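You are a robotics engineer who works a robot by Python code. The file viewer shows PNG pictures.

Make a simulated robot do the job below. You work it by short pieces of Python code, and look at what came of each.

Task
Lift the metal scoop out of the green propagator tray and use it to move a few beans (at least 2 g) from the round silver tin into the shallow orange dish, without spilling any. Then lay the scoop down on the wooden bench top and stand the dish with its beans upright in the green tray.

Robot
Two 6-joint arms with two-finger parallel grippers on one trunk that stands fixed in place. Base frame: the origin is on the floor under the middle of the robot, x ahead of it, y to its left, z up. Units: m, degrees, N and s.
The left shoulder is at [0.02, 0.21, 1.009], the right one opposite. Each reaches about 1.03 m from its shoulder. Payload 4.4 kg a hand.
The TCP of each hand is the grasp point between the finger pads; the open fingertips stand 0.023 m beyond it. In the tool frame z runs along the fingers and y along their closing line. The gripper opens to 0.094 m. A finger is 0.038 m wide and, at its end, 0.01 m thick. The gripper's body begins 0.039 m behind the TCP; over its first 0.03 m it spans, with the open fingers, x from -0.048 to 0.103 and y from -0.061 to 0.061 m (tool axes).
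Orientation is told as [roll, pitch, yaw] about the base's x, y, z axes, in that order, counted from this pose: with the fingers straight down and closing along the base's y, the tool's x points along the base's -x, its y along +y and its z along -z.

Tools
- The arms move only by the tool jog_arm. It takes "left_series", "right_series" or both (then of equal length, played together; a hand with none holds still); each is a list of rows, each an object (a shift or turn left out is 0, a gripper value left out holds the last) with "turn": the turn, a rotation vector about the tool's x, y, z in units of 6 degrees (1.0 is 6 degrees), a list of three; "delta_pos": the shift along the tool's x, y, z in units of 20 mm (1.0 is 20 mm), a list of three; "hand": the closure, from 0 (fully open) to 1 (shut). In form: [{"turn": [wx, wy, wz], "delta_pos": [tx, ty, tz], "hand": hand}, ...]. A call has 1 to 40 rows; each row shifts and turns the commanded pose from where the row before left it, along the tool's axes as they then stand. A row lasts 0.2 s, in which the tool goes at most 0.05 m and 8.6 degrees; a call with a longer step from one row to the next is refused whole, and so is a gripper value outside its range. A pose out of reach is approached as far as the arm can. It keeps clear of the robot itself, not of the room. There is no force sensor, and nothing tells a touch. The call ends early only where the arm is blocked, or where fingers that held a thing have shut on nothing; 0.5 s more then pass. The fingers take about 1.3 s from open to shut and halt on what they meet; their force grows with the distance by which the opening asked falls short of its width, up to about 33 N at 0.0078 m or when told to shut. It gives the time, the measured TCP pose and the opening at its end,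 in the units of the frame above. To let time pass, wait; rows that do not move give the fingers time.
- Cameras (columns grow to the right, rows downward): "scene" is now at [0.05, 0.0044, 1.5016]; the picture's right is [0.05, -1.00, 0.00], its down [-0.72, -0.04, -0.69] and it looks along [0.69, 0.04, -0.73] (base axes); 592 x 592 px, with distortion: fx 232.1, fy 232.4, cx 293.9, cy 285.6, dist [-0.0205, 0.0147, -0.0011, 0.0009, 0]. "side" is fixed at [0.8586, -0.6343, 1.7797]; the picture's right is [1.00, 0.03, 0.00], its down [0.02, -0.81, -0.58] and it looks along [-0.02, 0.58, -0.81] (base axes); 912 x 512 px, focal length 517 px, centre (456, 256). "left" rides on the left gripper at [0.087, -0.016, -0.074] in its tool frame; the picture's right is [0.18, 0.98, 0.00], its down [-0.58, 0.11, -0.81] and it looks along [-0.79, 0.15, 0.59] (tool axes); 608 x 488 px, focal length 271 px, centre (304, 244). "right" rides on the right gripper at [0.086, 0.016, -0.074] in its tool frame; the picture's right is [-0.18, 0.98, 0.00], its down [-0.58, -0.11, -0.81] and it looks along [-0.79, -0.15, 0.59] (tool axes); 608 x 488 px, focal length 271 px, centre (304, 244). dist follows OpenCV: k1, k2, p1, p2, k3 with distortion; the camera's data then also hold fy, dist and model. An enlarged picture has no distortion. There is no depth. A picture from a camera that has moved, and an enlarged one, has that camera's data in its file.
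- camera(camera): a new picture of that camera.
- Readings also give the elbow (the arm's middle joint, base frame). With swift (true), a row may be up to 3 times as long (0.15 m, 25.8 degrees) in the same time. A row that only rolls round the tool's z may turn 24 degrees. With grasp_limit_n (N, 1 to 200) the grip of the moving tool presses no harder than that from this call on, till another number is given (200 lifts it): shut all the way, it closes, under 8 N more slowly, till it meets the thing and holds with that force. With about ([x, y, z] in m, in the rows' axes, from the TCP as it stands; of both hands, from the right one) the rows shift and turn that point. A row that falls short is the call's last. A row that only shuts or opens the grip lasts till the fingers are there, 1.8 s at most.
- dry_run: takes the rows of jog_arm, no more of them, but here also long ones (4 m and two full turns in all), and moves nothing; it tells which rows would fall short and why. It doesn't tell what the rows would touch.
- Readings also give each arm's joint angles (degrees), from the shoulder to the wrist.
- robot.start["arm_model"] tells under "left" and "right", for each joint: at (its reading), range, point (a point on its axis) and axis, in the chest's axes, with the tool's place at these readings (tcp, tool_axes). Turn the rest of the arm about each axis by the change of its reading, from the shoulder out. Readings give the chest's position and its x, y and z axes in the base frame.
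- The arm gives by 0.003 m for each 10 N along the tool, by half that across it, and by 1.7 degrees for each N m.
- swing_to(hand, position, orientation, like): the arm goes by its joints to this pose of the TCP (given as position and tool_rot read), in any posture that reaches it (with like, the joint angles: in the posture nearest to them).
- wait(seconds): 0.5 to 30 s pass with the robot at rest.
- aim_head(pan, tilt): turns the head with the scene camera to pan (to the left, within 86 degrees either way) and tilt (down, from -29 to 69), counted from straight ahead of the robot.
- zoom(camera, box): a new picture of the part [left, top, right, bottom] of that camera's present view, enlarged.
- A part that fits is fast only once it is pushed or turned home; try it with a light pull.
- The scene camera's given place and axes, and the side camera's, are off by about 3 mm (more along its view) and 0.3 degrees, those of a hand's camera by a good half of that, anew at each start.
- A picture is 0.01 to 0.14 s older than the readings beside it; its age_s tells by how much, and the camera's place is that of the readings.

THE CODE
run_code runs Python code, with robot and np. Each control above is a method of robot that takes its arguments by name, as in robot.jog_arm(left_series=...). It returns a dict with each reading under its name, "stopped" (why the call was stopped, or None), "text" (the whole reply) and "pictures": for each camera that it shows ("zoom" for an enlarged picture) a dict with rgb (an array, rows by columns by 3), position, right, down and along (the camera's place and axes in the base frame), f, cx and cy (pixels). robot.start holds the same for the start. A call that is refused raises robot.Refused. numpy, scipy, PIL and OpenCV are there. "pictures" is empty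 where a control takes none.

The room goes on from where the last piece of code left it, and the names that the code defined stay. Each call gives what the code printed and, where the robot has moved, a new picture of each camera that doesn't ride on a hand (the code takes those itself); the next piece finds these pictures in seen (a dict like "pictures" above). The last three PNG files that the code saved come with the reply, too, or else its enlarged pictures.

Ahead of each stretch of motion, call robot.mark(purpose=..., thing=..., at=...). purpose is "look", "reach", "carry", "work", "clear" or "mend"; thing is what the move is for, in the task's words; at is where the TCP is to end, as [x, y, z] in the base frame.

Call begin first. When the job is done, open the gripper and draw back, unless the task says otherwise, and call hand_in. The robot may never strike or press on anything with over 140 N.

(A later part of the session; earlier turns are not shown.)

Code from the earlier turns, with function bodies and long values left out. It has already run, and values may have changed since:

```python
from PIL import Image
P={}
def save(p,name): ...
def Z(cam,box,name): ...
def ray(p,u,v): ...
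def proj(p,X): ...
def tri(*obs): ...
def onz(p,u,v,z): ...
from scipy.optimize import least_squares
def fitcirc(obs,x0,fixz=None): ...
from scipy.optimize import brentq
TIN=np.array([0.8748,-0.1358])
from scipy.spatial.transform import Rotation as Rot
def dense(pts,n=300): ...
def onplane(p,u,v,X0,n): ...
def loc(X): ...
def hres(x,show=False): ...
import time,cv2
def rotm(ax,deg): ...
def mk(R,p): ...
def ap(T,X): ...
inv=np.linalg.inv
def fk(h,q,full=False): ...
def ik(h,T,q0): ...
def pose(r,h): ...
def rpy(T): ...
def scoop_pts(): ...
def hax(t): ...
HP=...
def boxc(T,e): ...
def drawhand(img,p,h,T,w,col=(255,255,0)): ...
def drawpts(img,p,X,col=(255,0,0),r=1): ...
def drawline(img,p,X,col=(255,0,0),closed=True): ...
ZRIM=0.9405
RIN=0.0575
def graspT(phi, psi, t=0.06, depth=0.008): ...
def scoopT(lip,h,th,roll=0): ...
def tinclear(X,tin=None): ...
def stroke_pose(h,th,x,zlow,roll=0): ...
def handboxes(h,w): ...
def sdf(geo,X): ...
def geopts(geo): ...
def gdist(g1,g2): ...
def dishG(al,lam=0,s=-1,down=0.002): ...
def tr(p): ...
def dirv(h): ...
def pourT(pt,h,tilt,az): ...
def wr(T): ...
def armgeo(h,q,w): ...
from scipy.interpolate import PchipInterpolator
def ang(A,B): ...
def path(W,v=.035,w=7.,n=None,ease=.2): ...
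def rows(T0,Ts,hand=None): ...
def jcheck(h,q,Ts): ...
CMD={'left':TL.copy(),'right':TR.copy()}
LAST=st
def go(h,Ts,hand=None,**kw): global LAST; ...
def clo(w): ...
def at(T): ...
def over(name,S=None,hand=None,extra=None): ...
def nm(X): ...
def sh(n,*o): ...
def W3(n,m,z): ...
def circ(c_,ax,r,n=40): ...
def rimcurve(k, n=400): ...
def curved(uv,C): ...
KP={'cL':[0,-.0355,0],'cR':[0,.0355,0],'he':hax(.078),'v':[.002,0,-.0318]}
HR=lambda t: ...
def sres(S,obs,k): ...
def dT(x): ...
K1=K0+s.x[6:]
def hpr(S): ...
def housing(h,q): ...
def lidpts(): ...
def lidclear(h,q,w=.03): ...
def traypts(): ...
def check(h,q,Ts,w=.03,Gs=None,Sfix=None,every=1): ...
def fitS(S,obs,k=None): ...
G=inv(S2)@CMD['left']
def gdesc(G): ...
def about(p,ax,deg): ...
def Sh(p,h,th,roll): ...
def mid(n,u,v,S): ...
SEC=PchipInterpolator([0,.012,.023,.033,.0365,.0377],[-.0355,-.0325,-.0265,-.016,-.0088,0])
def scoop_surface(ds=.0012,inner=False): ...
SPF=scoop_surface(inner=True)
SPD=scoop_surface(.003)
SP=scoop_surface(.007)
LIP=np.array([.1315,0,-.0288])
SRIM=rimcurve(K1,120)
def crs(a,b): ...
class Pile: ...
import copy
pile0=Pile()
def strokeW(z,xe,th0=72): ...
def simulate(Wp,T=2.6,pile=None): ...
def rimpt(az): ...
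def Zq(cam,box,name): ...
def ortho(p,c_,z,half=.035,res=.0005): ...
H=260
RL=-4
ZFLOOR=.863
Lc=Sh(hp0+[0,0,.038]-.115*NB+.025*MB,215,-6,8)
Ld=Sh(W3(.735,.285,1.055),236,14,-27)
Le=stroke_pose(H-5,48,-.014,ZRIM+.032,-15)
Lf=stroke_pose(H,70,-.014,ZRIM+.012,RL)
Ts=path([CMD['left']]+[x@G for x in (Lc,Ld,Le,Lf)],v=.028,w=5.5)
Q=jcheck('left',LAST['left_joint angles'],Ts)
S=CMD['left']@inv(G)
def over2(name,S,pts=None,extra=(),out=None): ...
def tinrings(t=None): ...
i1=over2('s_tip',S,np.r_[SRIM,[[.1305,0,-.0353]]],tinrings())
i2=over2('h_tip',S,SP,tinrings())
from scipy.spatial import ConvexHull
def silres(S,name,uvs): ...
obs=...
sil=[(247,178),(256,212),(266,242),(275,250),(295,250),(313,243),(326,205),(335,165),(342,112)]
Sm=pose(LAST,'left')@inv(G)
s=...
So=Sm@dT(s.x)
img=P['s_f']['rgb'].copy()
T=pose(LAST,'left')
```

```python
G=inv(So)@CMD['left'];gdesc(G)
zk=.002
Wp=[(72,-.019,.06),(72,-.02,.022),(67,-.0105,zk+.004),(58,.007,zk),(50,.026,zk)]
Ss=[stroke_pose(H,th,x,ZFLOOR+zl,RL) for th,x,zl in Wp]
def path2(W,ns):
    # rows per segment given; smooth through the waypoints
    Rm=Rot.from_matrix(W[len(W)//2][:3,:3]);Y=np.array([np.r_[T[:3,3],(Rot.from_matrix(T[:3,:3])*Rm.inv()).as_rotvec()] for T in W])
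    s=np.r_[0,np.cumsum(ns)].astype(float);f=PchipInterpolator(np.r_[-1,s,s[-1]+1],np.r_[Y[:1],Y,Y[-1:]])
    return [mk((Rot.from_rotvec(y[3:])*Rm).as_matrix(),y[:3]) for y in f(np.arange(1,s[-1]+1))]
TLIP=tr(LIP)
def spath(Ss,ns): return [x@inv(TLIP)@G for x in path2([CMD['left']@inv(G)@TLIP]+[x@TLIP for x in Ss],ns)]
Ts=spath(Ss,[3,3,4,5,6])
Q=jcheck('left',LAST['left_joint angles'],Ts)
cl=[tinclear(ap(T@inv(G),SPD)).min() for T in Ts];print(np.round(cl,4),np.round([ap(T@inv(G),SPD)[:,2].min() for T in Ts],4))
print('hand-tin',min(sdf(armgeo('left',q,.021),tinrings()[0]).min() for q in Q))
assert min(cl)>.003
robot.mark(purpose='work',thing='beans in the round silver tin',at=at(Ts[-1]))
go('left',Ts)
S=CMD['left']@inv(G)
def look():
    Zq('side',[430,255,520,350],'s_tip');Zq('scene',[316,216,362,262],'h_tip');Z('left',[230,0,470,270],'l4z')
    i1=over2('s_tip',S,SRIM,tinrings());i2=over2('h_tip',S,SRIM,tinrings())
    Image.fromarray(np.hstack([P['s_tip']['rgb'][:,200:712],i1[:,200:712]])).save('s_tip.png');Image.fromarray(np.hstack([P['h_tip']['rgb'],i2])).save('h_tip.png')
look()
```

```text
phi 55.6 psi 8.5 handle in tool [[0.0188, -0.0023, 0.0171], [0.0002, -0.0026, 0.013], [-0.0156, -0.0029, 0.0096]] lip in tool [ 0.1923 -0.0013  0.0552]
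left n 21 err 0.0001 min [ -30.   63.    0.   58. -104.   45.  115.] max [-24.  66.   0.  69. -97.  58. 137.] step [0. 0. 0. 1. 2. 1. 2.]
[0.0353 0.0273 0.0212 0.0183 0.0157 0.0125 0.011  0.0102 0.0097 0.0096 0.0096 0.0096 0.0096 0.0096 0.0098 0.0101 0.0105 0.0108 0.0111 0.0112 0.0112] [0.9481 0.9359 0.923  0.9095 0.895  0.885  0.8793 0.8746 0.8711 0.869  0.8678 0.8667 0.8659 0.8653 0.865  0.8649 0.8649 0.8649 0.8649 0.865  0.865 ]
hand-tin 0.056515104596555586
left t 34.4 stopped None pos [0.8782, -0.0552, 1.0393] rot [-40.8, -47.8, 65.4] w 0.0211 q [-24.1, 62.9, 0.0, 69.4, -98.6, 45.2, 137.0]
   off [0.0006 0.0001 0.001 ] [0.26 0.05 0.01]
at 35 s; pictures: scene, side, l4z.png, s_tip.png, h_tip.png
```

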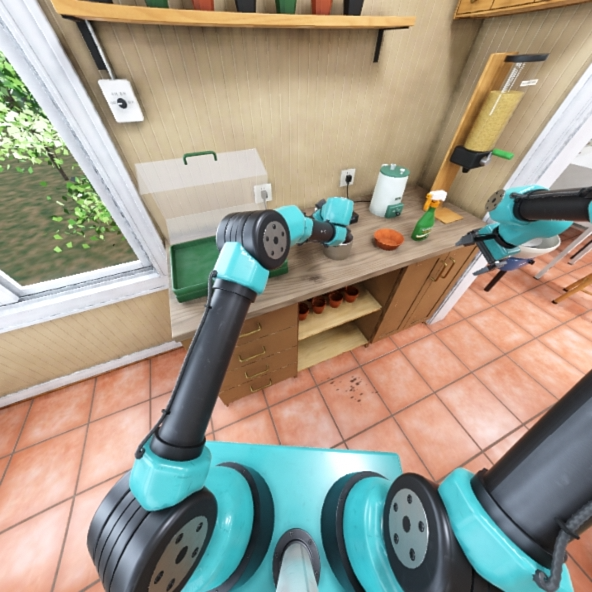

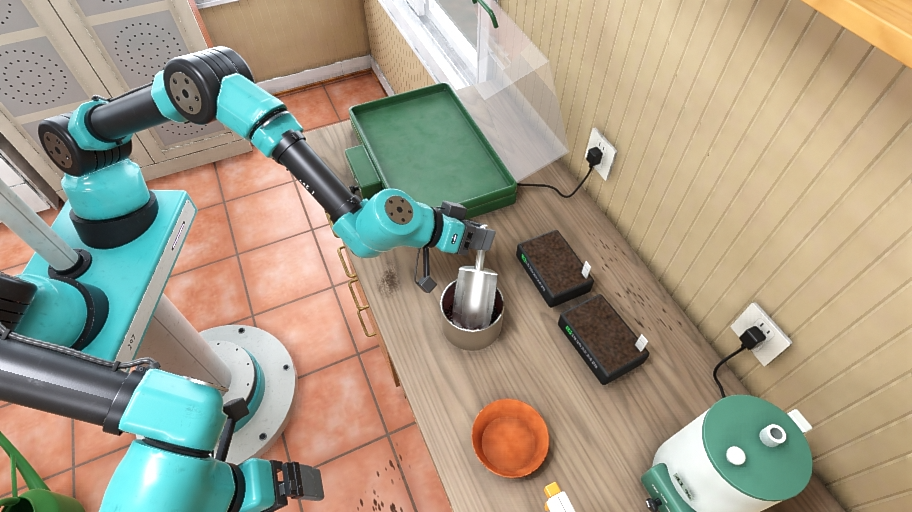

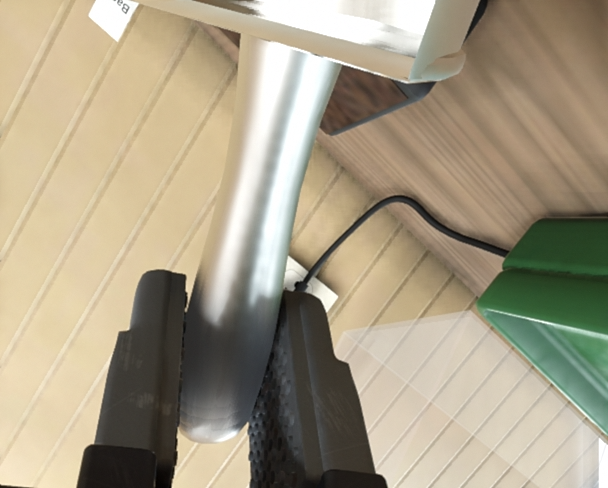

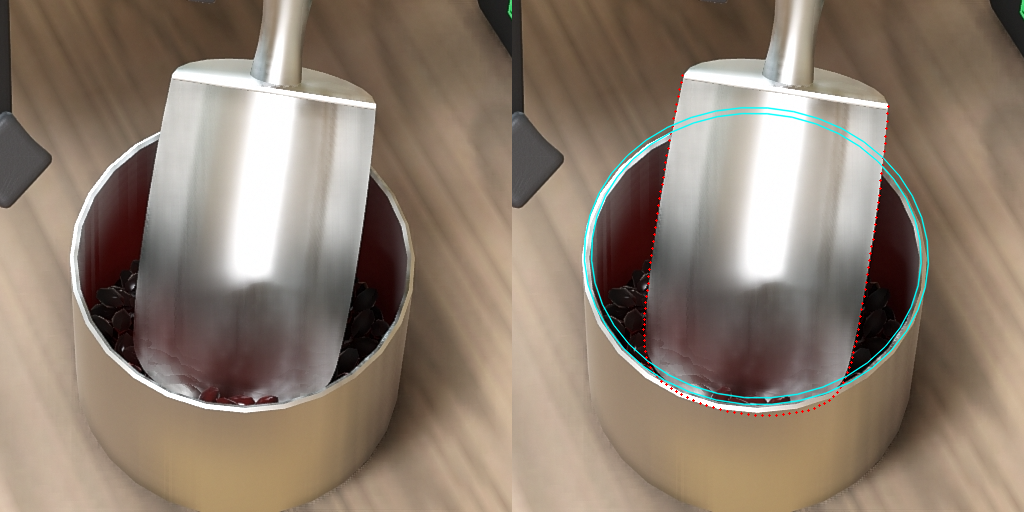

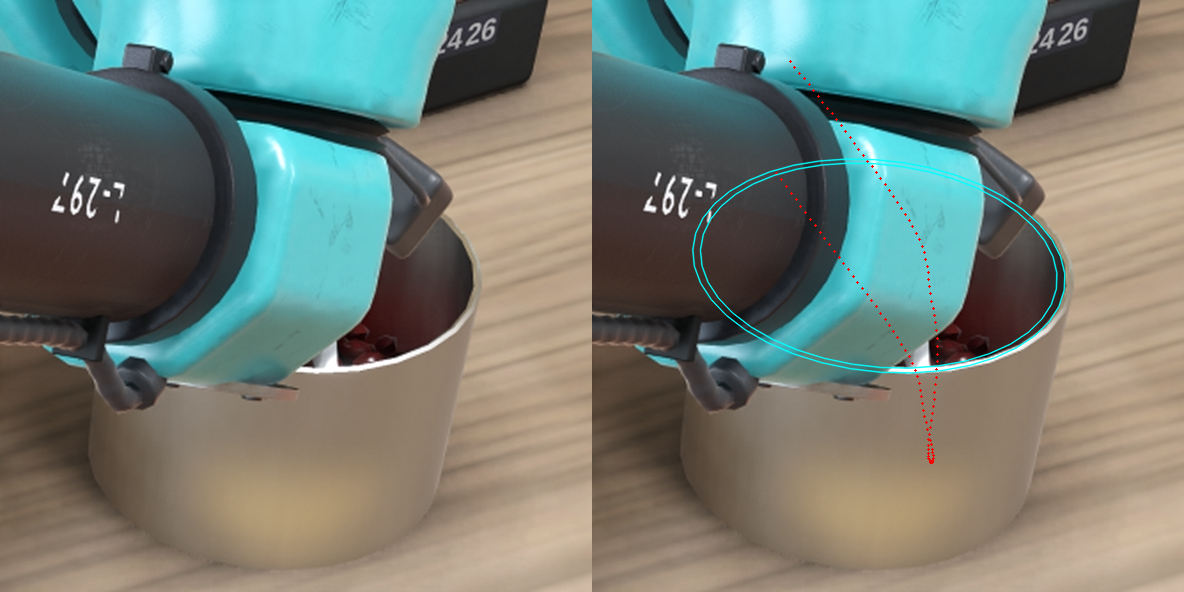

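```python
TIN0=TIN.copy()
def fittin(obs):
    s=least_squares(lambda x:[np.hypot(*(onz(p,u,v,ZRIM)[:2]-x))-.0597 for p,pts in obs for u,v in pts],TIN);print('tin',s.x,'moved',(s.x-TIN0)*1000,np.abs(s.fun).max());return s.x
TIN=fittin([('s_tip',[(270,258),(614,258),(440,412),(325,372),(560,369),(300,175),(590,180)]),('h_tip',[(481,280),(330,374),(435,345)])])
Wp=[(46,.037,zk),(43,.0445,zk+.001),(41.5,.046,.0055)]
Ts=spath([stroke_pose(H,th,x,ZFLOOR+zl,RL) for th,x,zl in Wp],[4,3,2])
Q=jcheck('left',LAST['left_joint angles'],Ts)
cl=[tinclear(ap(T@inv(G),SPD)).min() for T in Ts];print(np.round(cl,4))
assert min(cl)>.003
robot.mark(purpose='work',thing='beans in the round silver tin',at=at(Ts[-1]))
go('left',Ts)
S=CMD['left']@inv(G);look()
```

```text
tin [ 0.8743 -0.1383] moved [-0.5416 -2.5349] 0.002009108589096191
left n 9 err 0.0000 min [-24.  62.   0.  69. -99.  39. 137.] max [-23.  63.   0.  71. -97.  45. 143.] step [0. 0. 0. 0. 0. 1. 1.]
[0.0097 0.0106 0.0114 0.0093 0.0073 0.0055 0.0044 0.0039 0.0037]
left t 38.0 stopped None pos [0.8762, -0.0551, 1.0263] rot [-43.9, -39.4, 67.7] w 0.0211 q [-23.1, 62.2, 0.0, 71.1, -97.4, 39.7, 143.0]
   off [-0.0015 -0.0011  0.0013] [ 0.04 -0.14  0.17]
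at 39 s; pictures: scene, side, l4z.png, s_tip.png, h_tip.png
```

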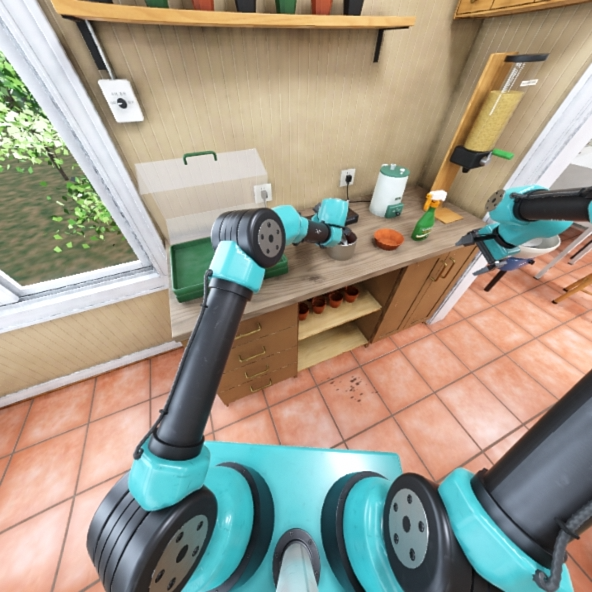

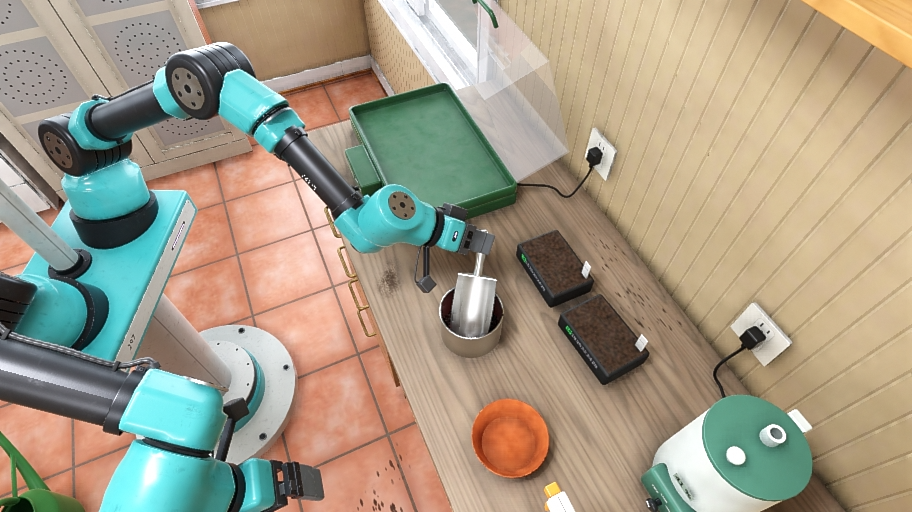

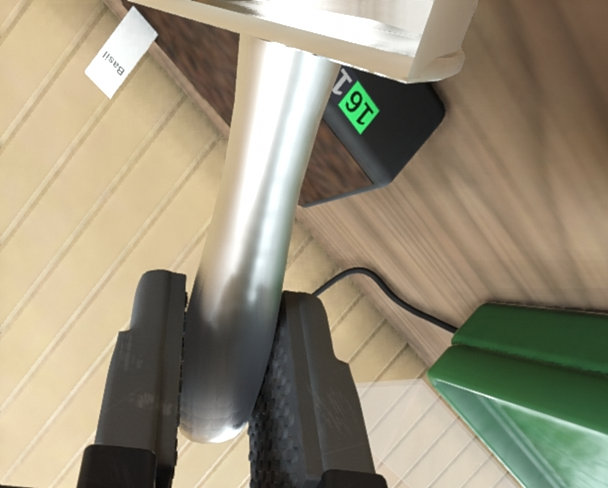

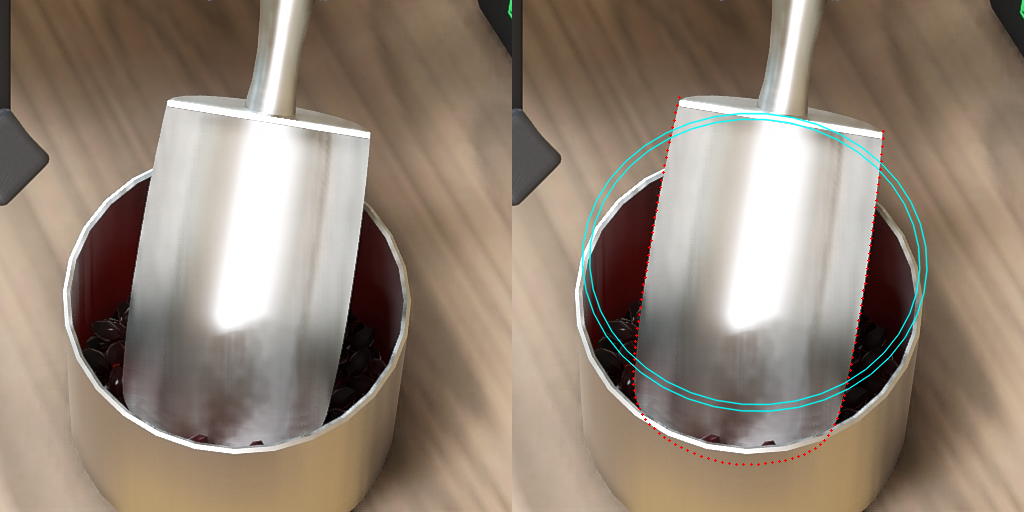

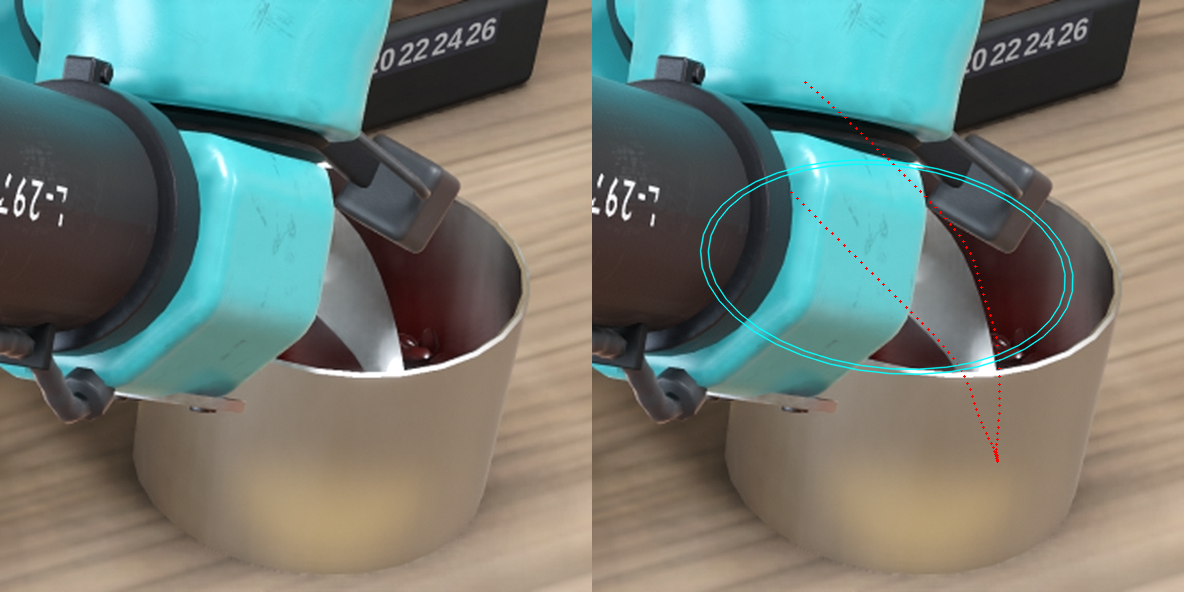

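```python
TIN=fittin([('s_tip',[(263,298),(611,298),(435,454),(318,411),(555,410),(288,222),(588,222),(335,177)]),('h_tip',[(529,285),(380,377),(485,347)])])
print('clear',tinclear(ap(S,SPF)).min(),'lip rel',(ap(S,LIP)[:2]-TIN)@dirv(H)[:2],(ap(S,LIP)[:2]-TIN)@dirv(H+90)[:2])
for th in (41.5,40,39,38,37,36,35,33,30,25,20):
    o=[]
    for x in (.035,.04,.045,.048,.051):
        f=lambda zl: tinclear(ap(stroke_pose(H,th,x,ZFLOOR+zl,RL),SPF[SPF[:,0]<.06])).min()
        o.append(round(brentq(f,-.01,.07,xtol=1e-4),4))
    print(th,o)
Z('side',[445,315,500,345],'s_b');Z('scene',[335,228,360,253],'h_b');
```

```text
tin [ 0.873  -0.1537] moved [ -1.8483 -17.8909] 0.0011638863409243819
clear 0.0012299558465197354 lip rel 0.030650379037827927 -0.0013797543456298845
Traceback (most recent call last):
  File "code43", line 8, in <module>
    o.append(round(brentq(f,-.01,.07,xtol=1e-4),4))
                   ~~~~~~^^^^^^^^^^^^^^^^^^^^^^
ValueError: f(a) and f(b) must have different signs
at 39 s; pictures: none, as the robot has not moved
```

```python
def rimgap(S_):
    L=ap(inv(S_),circ([*TIN,ZRIM],[0,0,1],RIN,720));L=L[(np.abs(L[:,1])<.03)&(L[:,2]<-.01)]
    return (SEC(np.abs(L[:,1]))-L[:,2]).min(),L[np.argmin(np.abs(L[:,1])),0]
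print(rimgap(S))
def thfor(x,zl,gap): return brentq(lambda th: rimgap(stroke_pose(H,th,x,ZFLOOR+zl,RL))[0]-gap,5,48)
for x,zl in [(.031,.0055),(.036,.0045),(.042,.004),(.046,.005),(.048,.008),(.049,.016),(.05,.03)]:
    try:
        th=thfor(x,zl,.001);S_=stroke_pose(H,th,x,ZFLOOR+zl,RL);print(x,zl,round(th,1),'contact a',round(rimgap(S_)[1],4),'front clear',tinclear(ap(S_,SPD[SPD[:,0]>.08])).min().round(4))
    except Exception as e: print(x,zl,e)
pl=copy.deepcopy(pile0);pl.x+=[*(TIN-TIN0),.002]
pre=[(72,-.02,.022),(67,-.0105,.006),(58,.006,.002),(50,.0235,.002),(45,.027,.002),(41.5,.0305,.0055)]
for z,xe in [(.003,.046),(.0055,.046),(.0055,.049),(.008,.049)]:
    print(z,xe,simulate(pre+[(39,.038,z),(37,xe-.001,z),(34,xe+.001,.016),(27,.05,.034),(18,.05,.06)],pile=pl)[1:])
Z('side',[445,315,500,345],'s_b');Z('scene',[335,228,360,253],'h_b');
```

```text
(np.float64(0.0011511630360626357), np.float64(0.02076020247976429))
0.031 0.0055 zero-size array to reduction operation minimum which has no identity
0.036 0.0045 zero-size array to reduction operation minimum which has no identity
0.042 0.004 zero-size array to reduction operation minimum which has no identity
0.046 0.005 zero-size array to reduction operation minimum which has no identity
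0.048 0.008 zero-size array to reduction operation minimum which has no identity
0.049 0.016 zero-size array to reduction operation minimum which has no identity
0.05 0.03 zero-size array to reduction operation minimum which has no identity
0.003 0.046 (50, np.float64(3.89), np.float64(5.09))
0.0055 0.046 (47, np.float64(2.23), np.float64(3.69))
0.0055 0.049 (49, np.float64(2.4), np.float64(5.01))
0.008 0.049 (44, np.float64(2.23), np.float64(5.18))
at 43 s; pictures: s_b.png, h_b.png
```

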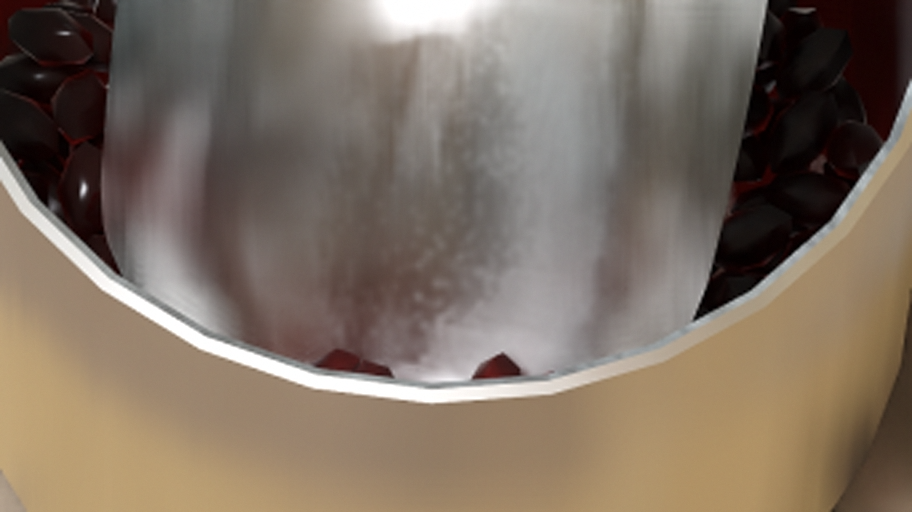

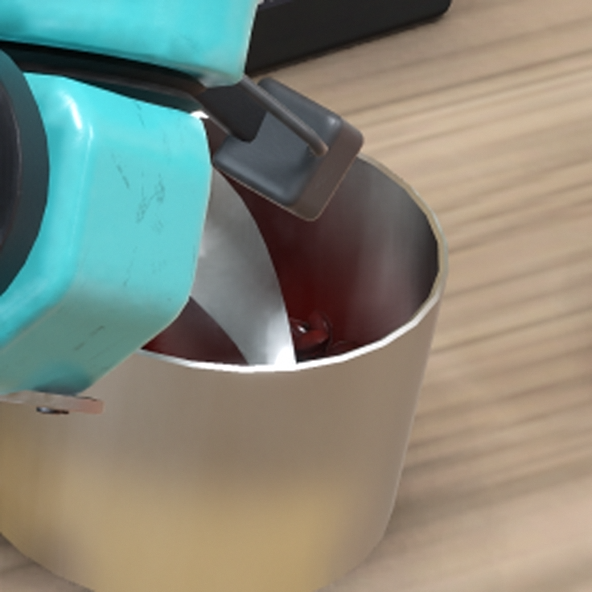

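```python
def rimgap(S_):
    L=ap(inv(S_),circ([*TIN,ZRIM],[0,0,1],RIN,720));L=L[(np.abs(L[:,1])<.025)&(L[:,0]<L[:,0].mean())]
    return (SEC(np.abs(L[:,1]))-L[:,2]).min(),L[np.argmin(np.abs(L[:,1])),0]
Wp=[(thfor(x,zl,.0008),x,zl) for x,zl in [(.038,.0052),(.0455,.0058)]];print(Wp)
Ts=spath([stroke_pose(H,th,x,ZFLOOR+zl,RL) for th,x,zl in Wp],[4,4])
Q=jcheck('left',LAST['left_joint angles'],Ts)
gp=np.array([rimgap(T@inv(G)) for T in Ts]);print(gp.T)
assert gp[:,0].min()>0 and gp[:,1].min()>.007
robot.mark(purpose='work',thing='beans in the round silver tin',at=at(Ts[-1]))
go('left',Ts)
S=CMD['left']@inv(G)
def look():
    Zq('side',[428,265,518,360],'s_tip');Zq('scene',[320,217,366,263],'h_tip');Z('left',[230,0,470,270],'l4z')
    i1=over2('s_tip',S,SRIM,tinrings());i2=over2('h_tip',S,SRIM,tinrings())
    Image.fromarray(np.hstack([P['s_tip']['rgb'][:,200:712],i1[:,200:712]])).save('s_tip.png');Image.fromarray(np.hstack([P['h_tip']['rgb'],i2])).save('h_tip.png')
look()
```

```text
[(38.95661175994595, 0.038, 0.0052), (36.454504446781144, 0.0455, 0.0058)]
left n 8 err 0.0000 min [-23.  62.   0.  71. -97.  36. 143.] max [-22.  63.   0.  71. -96.  40. 146.] step [0. 0. 0. 0. 0. 1. 1.]
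[[0.0011 0.0011 0.0009 0.0008 0.0007 0.0008 0.0008 0.0008]
 [0.0201 0.0185 0.0165 0.0147 0.013  0.0111 0.0096 0.009 ]]
left t 44.9 stopped None pos [0.8786, -0.0559, 1.0172] rot [-45.2, -34.3, 68.4] w 0.0211 q [-22.5, 62.3, 0.0, 71.3, -96.5, 36.0, 146.1]
   off [-0.0002  0.0003  0.0035] [-0.11 -0.06  0.1 ]
at 46 s; pictures: scene, side, l4z.png, s_tip.png, h_tip.png
```

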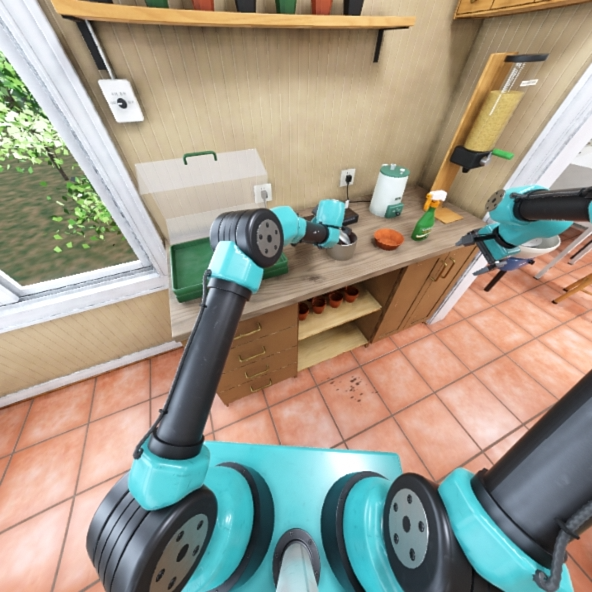

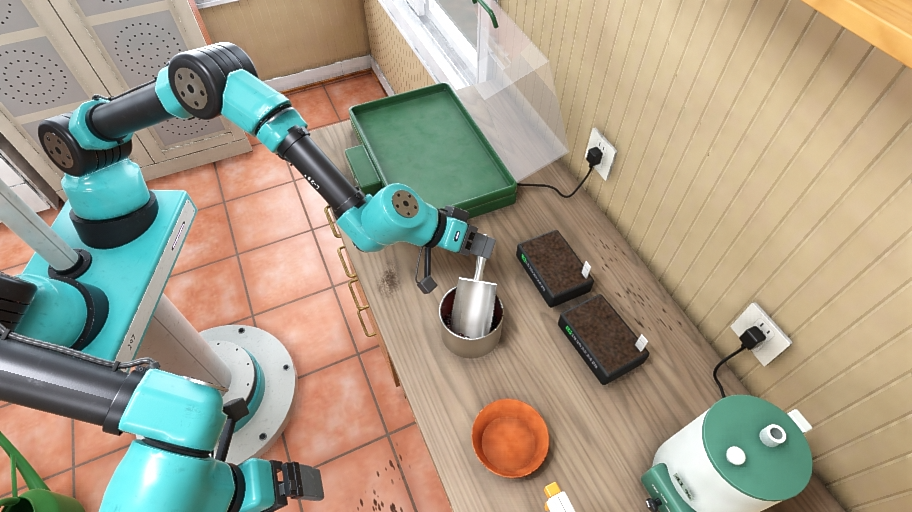

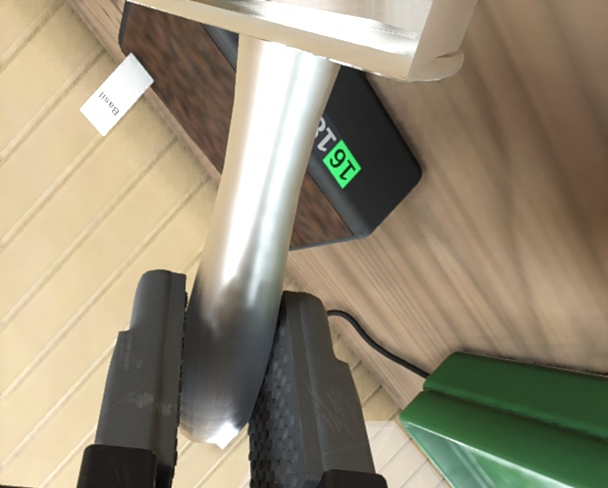

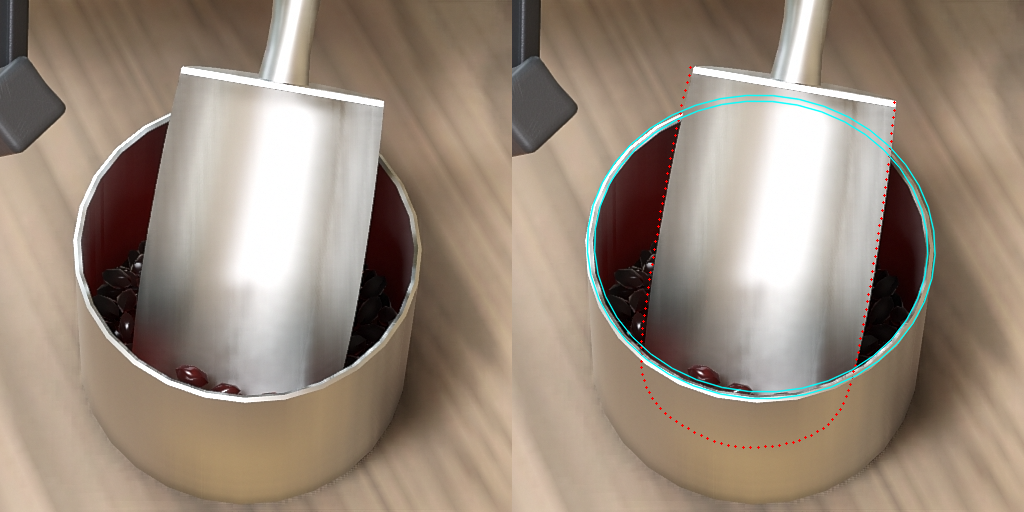

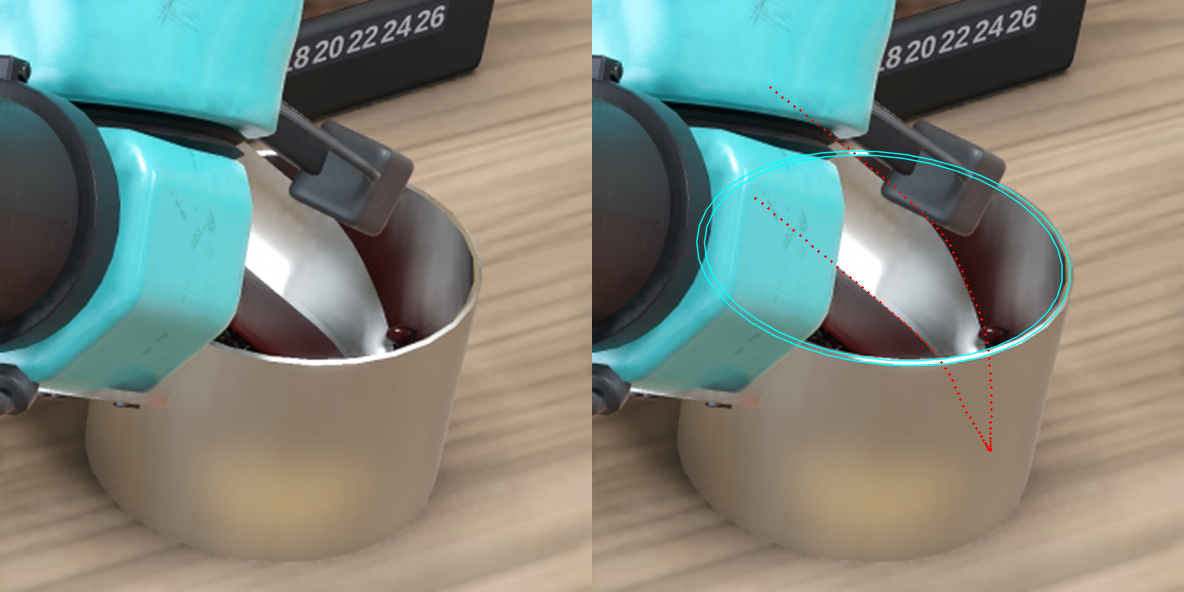

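```python
Wp=[(thfor(x,zl,gp),x,zl) for x,zl,gp in [(.0455,.013,.005),(.0458,.03,.007),(.0455,.054,.009)]]+[(8,.042,.075),(6,.04,.096)];print(np.round(Wp,3))
RLs=[-4,-4,-5,-7,-7]
Ts=spath([stroke_pose(H+dh,th,x,ZFLOOR+zl,rl) for (th,x,zl),rl,dh in zip(Wp,RLs,[0,0,1,3,4])],[3,4,4,3,3])
Q=jcheck('left',LAST['left_joint angles'],Ts)
print(np.round([tinclear(ap(T@inv(G),SPD)).min() for T in Ts],4));print('hand-tin',min(sdf(armgeo('left',q,.021),tinrings()[0]).min() for q in Q))
assert np.abs(np.diff(Q,axis=0)).max()<10 and Q[:,6].max()<168
robot.mark(purpose='work',thing='beans in the round silver tin',at=at(Ts[-1]))
go('left',Ts)
S=CMD['left']@inv(G)
Z('side',[432,275,512,360],'s_tip');Z('scene',[320,212,366,258],'h_tip');Z('left',[230,0,470,270],'l4z');
```

```text
[[35.659  0.046  0.013]
 [29.188  0.046  0.03 ]
 [18.206  0.046  0.054]
 [ 8.     0.042  0.075]
 [ 6.     0.04   0.096]]
left n 17 err 0.0001 min [-22.  57.   0.  71. -96.  17. 146.] max [-17.  62.   0.  76. -81.  36. 156.] step [1. 1. 0. 1. 2. 2. 1.]
[0.0018 0.0032 0.005  0.0062 0.0065 0.0067 0.0071 0.0074 0.0079 0.0084 0.009  0.0088 0.0084 0.0112 0.0178 0.0234 0.0263]
hand-tin 0.05442918068006904
left t 49.9 stopped None pos [0.8787, -0.0009, 1.0143] rot [-48.1, -4.1, 74.2] w 0.0211 q [-17.1, 56.5, 0.0, 76.3, -82.2, 17.2, 155.5]
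   off [-0.0006 -0.0011 -0.0002] [ 0.16 -0.06 -0.18]
at 50 s; pictures: scene, side, s_tip.png, h_tip.png, l4z.png
```

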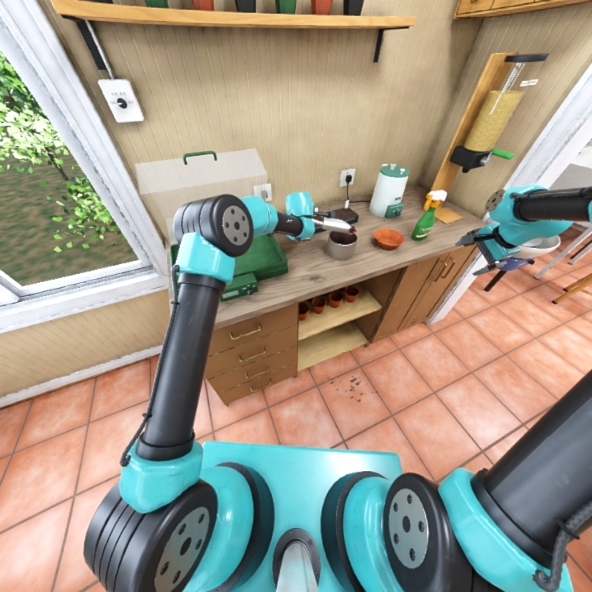

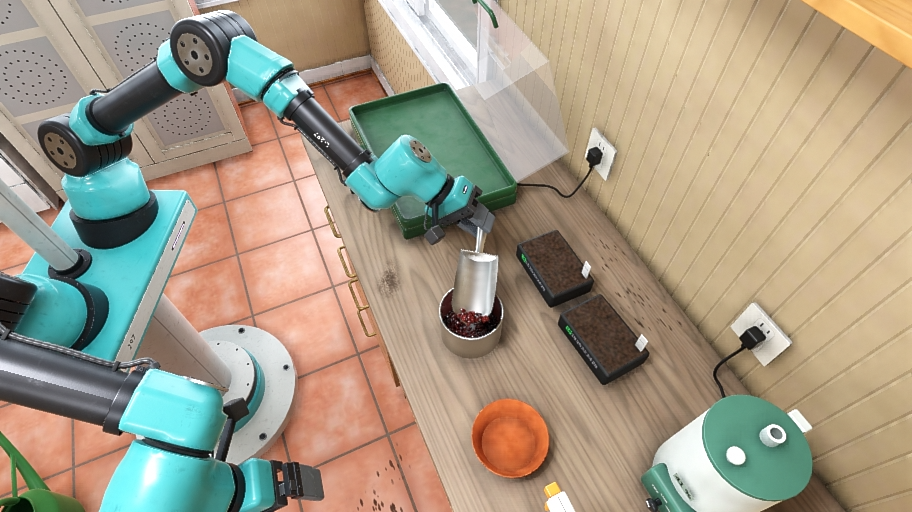

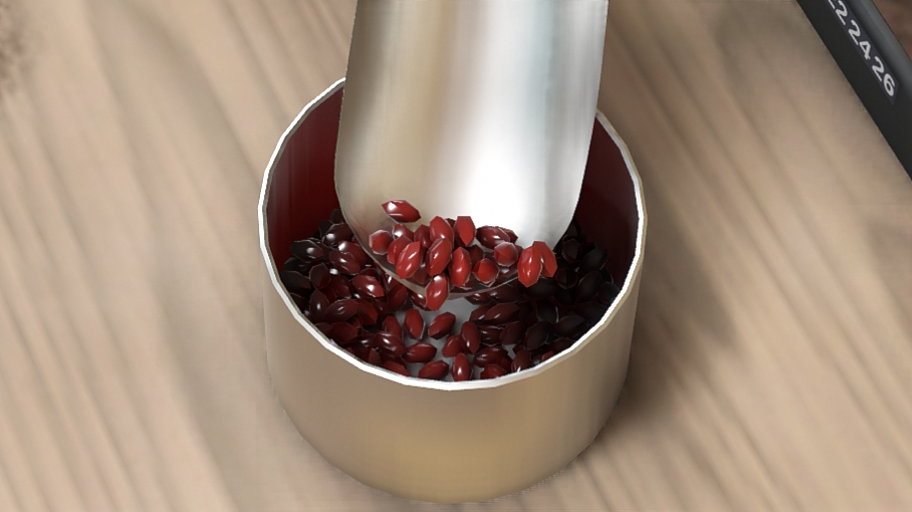

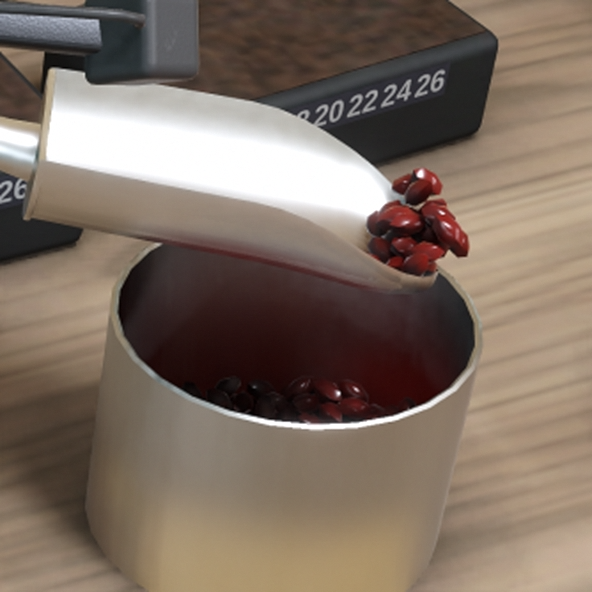

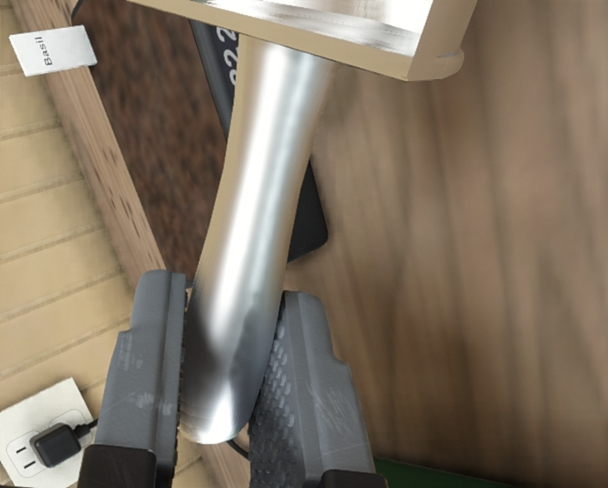

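```python
def lipT(x,z,h,th,rl): return scoopT(np.r_[TIN+dirv(260)[:2]*x,z],h,th,rl)
print(ap(S,LIP),hpr(S))
for hh,rl in [(256,-9),(250,-7),(254,-12)]:
    Ts=spath([lipT(.02,.976,(hh*2+264)/3,-3,rl),lipT(.012,.987,hh,-13,rl),lipT(.01,1.003,hh,-26,rl)],[5,4,5])
    Q=jcheck('left',LAST['left_joint angles'],Ts)
q=check('left',LAST['left_joint angles'],Ts,w=.021,Gs=G)
Z('side',[452,300,492,332],'s_b');
```

```text
[ 0.8688 -0.1935  0.9655] [-96.   6.  -7.]
left n 14 err 0.0001 min [-17.  56.   0.  47. -82.  14.  58.] max [-11.  67.   0.  76.  33.  28. 156.] step [ 1.  1.  0.  4. 19.  2. 18.]
left n 14 err 0.0000 min [-17.  56.   0.  36. -82.  13.  56.] max [-10.  72.   0.  76.  34.  37. 156.] step [ 1.  2.  0.  7. 25.  4. 25.]
left n 14 err 0.0001 min [-18.  56.   0.  40. -82.  16.  63.] max [-11.  70.   0.  76.  28.  36. 156.] step [ 1.  2.  0.  6. 20.  3. 19.]
 0 [0.793 0.386 1.013] q[ 75. -77.  17. 151.] e0.000 lid 0.116 tray 0.095 low 0.979 | s-tray 0.183 s-low 0.960 s-tin 0.028 [-96.6   5.4  -7.5]
 1 [0.8   0.384 1.01 ] q[ 72. -64.  16. 138.] e0.000 lid 0.106 tray 0.091 low 0.976 | s-tray 0.180 s-low 0.962 s-tin 0.027 [-97.9   3.9  -8.6]
 2 [0.809 0.382 1.005] q[ 67. -44.  18. 118.] e0.000 lid 0.094 tray 0.086 low 0.972 | s-tray 0.176 s-low 0.964 s-tin 0.026 [-99.7   1.7 -10. ]
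 3 [0.817 0.38  1.   ] q[ 60. -26.  21. 102.] e0.000 lid 0.082 tray 0.080 low 0.965 | s-tray 0.172 s-low 0.965 s-tin 0.025 [-101.4   -0.7  -11.3]
 4 [0.824 0.379 0.995] q[ 56. -16.  24.  92.] e0.000 lid 0.071 tray 0.075 low 0.960 | s-tray 0.169 s-low 0.962 s-tin 0.025 [-102.7   -3.   -12. ]
 5 [0.828 0.378 0.99 ] q[52. -8. 27. 85.] e0.000 lid 0.064 tray 0.070 low 0.954 | s-tray 0.167 s-low 0.960 s-tin 0.024 [-103.7   -5.3  -12.2]
 6 [0.833 0.378 0.983] q[48. -1. 29. 79.] e0.000 lid 0.057 tray 0.065 low 0.947 | s-tray 0.166 s-low 0.957 s-tin 0.023 [-104.8   -7.8  -12.2]
 7 [0.836 0.379 0.977] q[45.  5. 31. 74.] e0.000 lid 0.051 tray 0.060 low 0.940 | s-tray 0.164 s-low 0.954 s-tin 0.023 [-105.7  -10.4  -12.1]
 8 [0.837 0.379 0.971] q[44.  9. 32. 71.] e0.000 lid 0.049 tray 0.055 low 0.934 | s-tray 0.162 s-low 0.951 s-tin 0.022 [-106.  -13.  -12.]
 9 [0.837 0.379 0.964] q[43. 14. 33. 69.] e0.000 lid 0.049 tray 0.049 low 0.926 | s-tray 0.161 s-low 0.948 s-tin 0.022 [-106.  -16.  -12.]
10 [0.836 0.38  0.957] q[42. 19. 34. 67.] e0.000 lid 0.050 tray 0.044 low 0.918 | s-tray 0.160 s-low 0.945 s-tin 0.021 [-106.   -19.4  -12. ]
11 [0.835 0.382 0.95 ] q[41. 24. 35. 65.] e0.000 lid 0.052 tray 0.037 low 0.911 | s-tray 0.159 s-low 0.942 s-tin 0.020 [-106.   -22.6  -12. ]
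12 [0.833 0.383 0.945] q[40. 27. 36. 63.] e0.000 lid 0.054 tray 0.032 low 0.906 | s-tray 0.159 s-low 0.940 s-tin 0.019 [-106.   -25.1  -12. ]
13 [0.833 0.384 0.943] q[40. 28. 36. 63.] e0.000 lid 0.055 tray 0.030 low 0.904 | s-tray 0.159 s-low 0.940 s-tin 0.019 [-106.  -26.  -12.]
at 50 s; pictures: s_b.png
```

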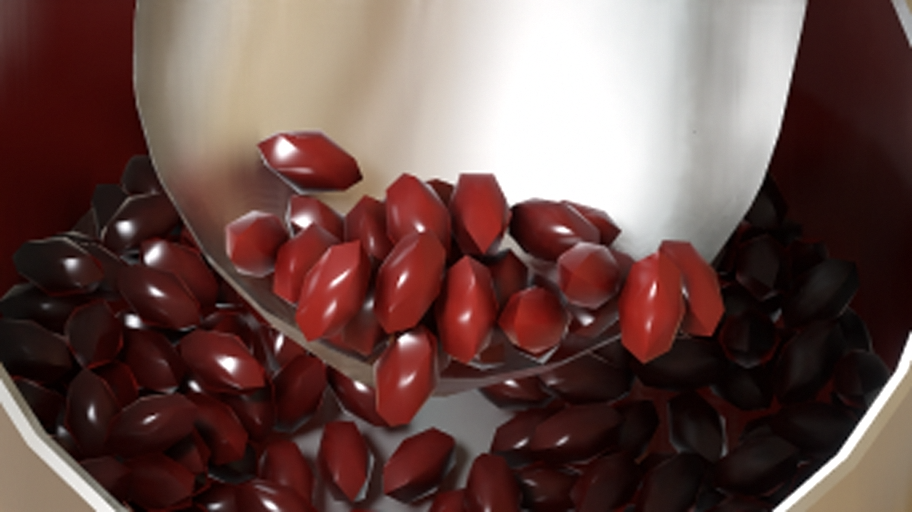

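```python
Ts=spath([lipT(.02,.976,261,-3,-11),lipT(.014,.988,258,-14,-10),lipT(.012,1.005,258,-28,-7)],[8,5,6])
Q=jcheck('left',LAST['left_joint angles'],Ts)
q=check('left',LAST['left_joint angles'],Ts,w=.021,Gs=G,every=3)
assert np.abs(np.diff(Q,axis=0)).max()<13.5 and min(lidclear('left',q) for q in Q)>.03
robot.mark(purpose='work',thing='beans in the metal scoop',at=at(Ts[-1]))
go('left',Ts)
S=CMD['left']@inv(G)
Z('side',[432,235,512,350],'s_tip');Z('scene',[305,205,366,266],'h_tip');
```

```text
left n 19 err 0.0001 min [-17.  56.   0.  51. -82.  16.  53.] max [-10.  65.   0.  76.  40.  23. 156.] step [1. 1. 0. 3. 9. 1. 8.]
 0 [0.79  0.386 1.014] q[ 76. -80.  17. 154.] e0.000 lid 0.118 tray 0.095 low 0.979 | s-tray 0.183 s-low 0.959 s-tin 0.027 [-96.1   5.8  -7.2]
 3 [0.799 0.38  1.008] q[ 73. -65.  16. 140.] e0.000 lid 0.105 tray 0.087 low 0.974 | s-tray 0.176 s-low 0.962 s-tin 0.027 [-97.1   3.   -8.9]
 6 [0.81  0.372 0.998] q[ 67. -38.  17. 116.] e0.000 lid 0.089 tray 0.074 low 0.963 | s-tray 0.167 s-low 0.964 s-tin 0.025 [-98.5  -1.5 -10.8]
 9 [0.819 0.37  0.985] q[ 60. -14.  19.  94.] e0.000 lid 0.077 tray 0.062 low 0.949 | s-tray 0.163 s-low 0.958 s-tin 0.024 [-100.3   -6.9  -10.9]
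12 [0.824 0.372 0.968] q[54.  8. 22. 76.] e0.000 lid 0.071 tray 0.048 low 0.931 | s-tray 0.159 s-low 0.950 s-tin 0.022 [-102.  -14.  -10.]
15 [0.821 0.374 0.949] q[52. 28. 22. 61.] e0.000 lid 0.077 tray 0.029 low 0.910 | s-tray 0.156 s-low 0.942 s-tin 0.019 [-102.   -22.7   -8.2]
18 [0.818 0.378 0.937] q[51. 40. 23. 53.] e0.000 lid 0.084 tray 0.017 low 0.899 | s-tray 0.155 s-low 0.938 s-tin 0.017 [-102.  -28.   -7.]
left t 54.2 stopped None pos [0.899, 0.0202, 0.9367] rot [-54.1, 29.5, 67.0] w 0.0211 q [-10.5, 65.3, 0.0, 51.3, 40.1, 22.8, 53.2]
   off [-0.0014 -0.0002 -0.0006] [ 0.1   0.1  -0.03]
at 55 s; pictures: scene, side, s_tip.png, h_tip.png
```

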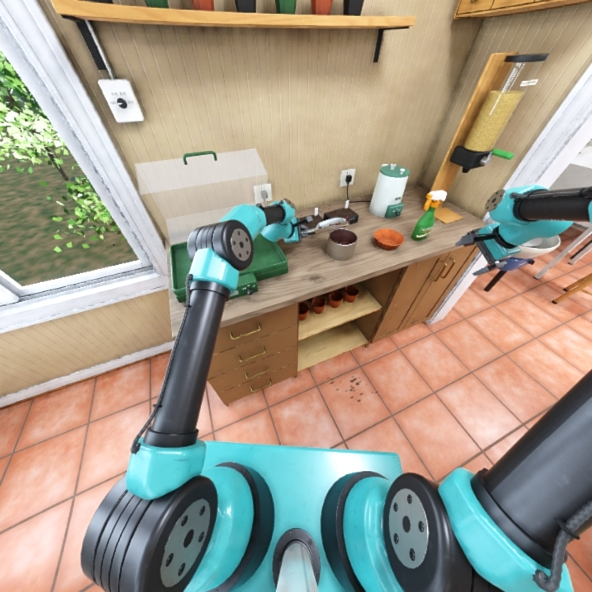

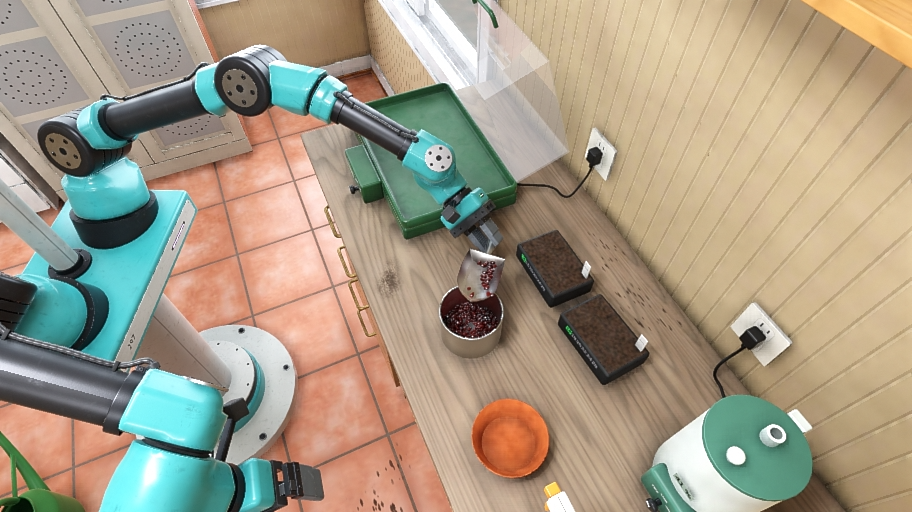

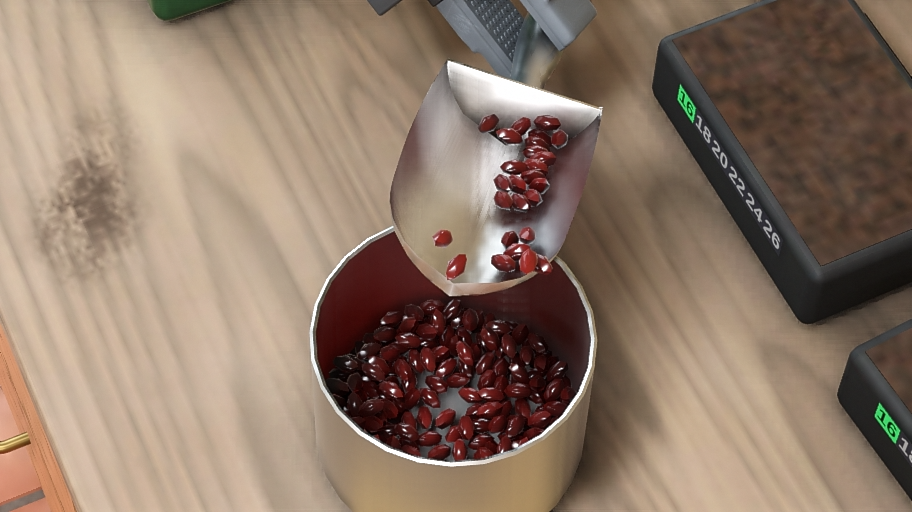

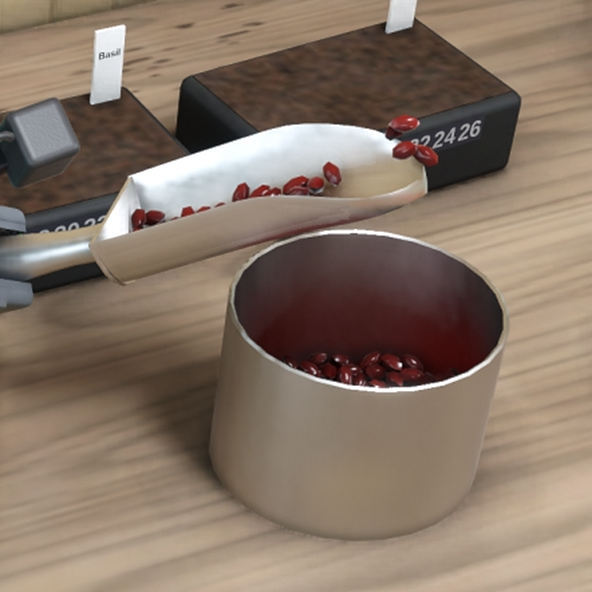

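```python
time.sleep(2)
Z('side',[450,245,510,310],'s_tip');Z('scene',[315,205,355,245],'h_tip');
```

```text
at 55 s; pictures: s_tip.png, h_tip.png
```

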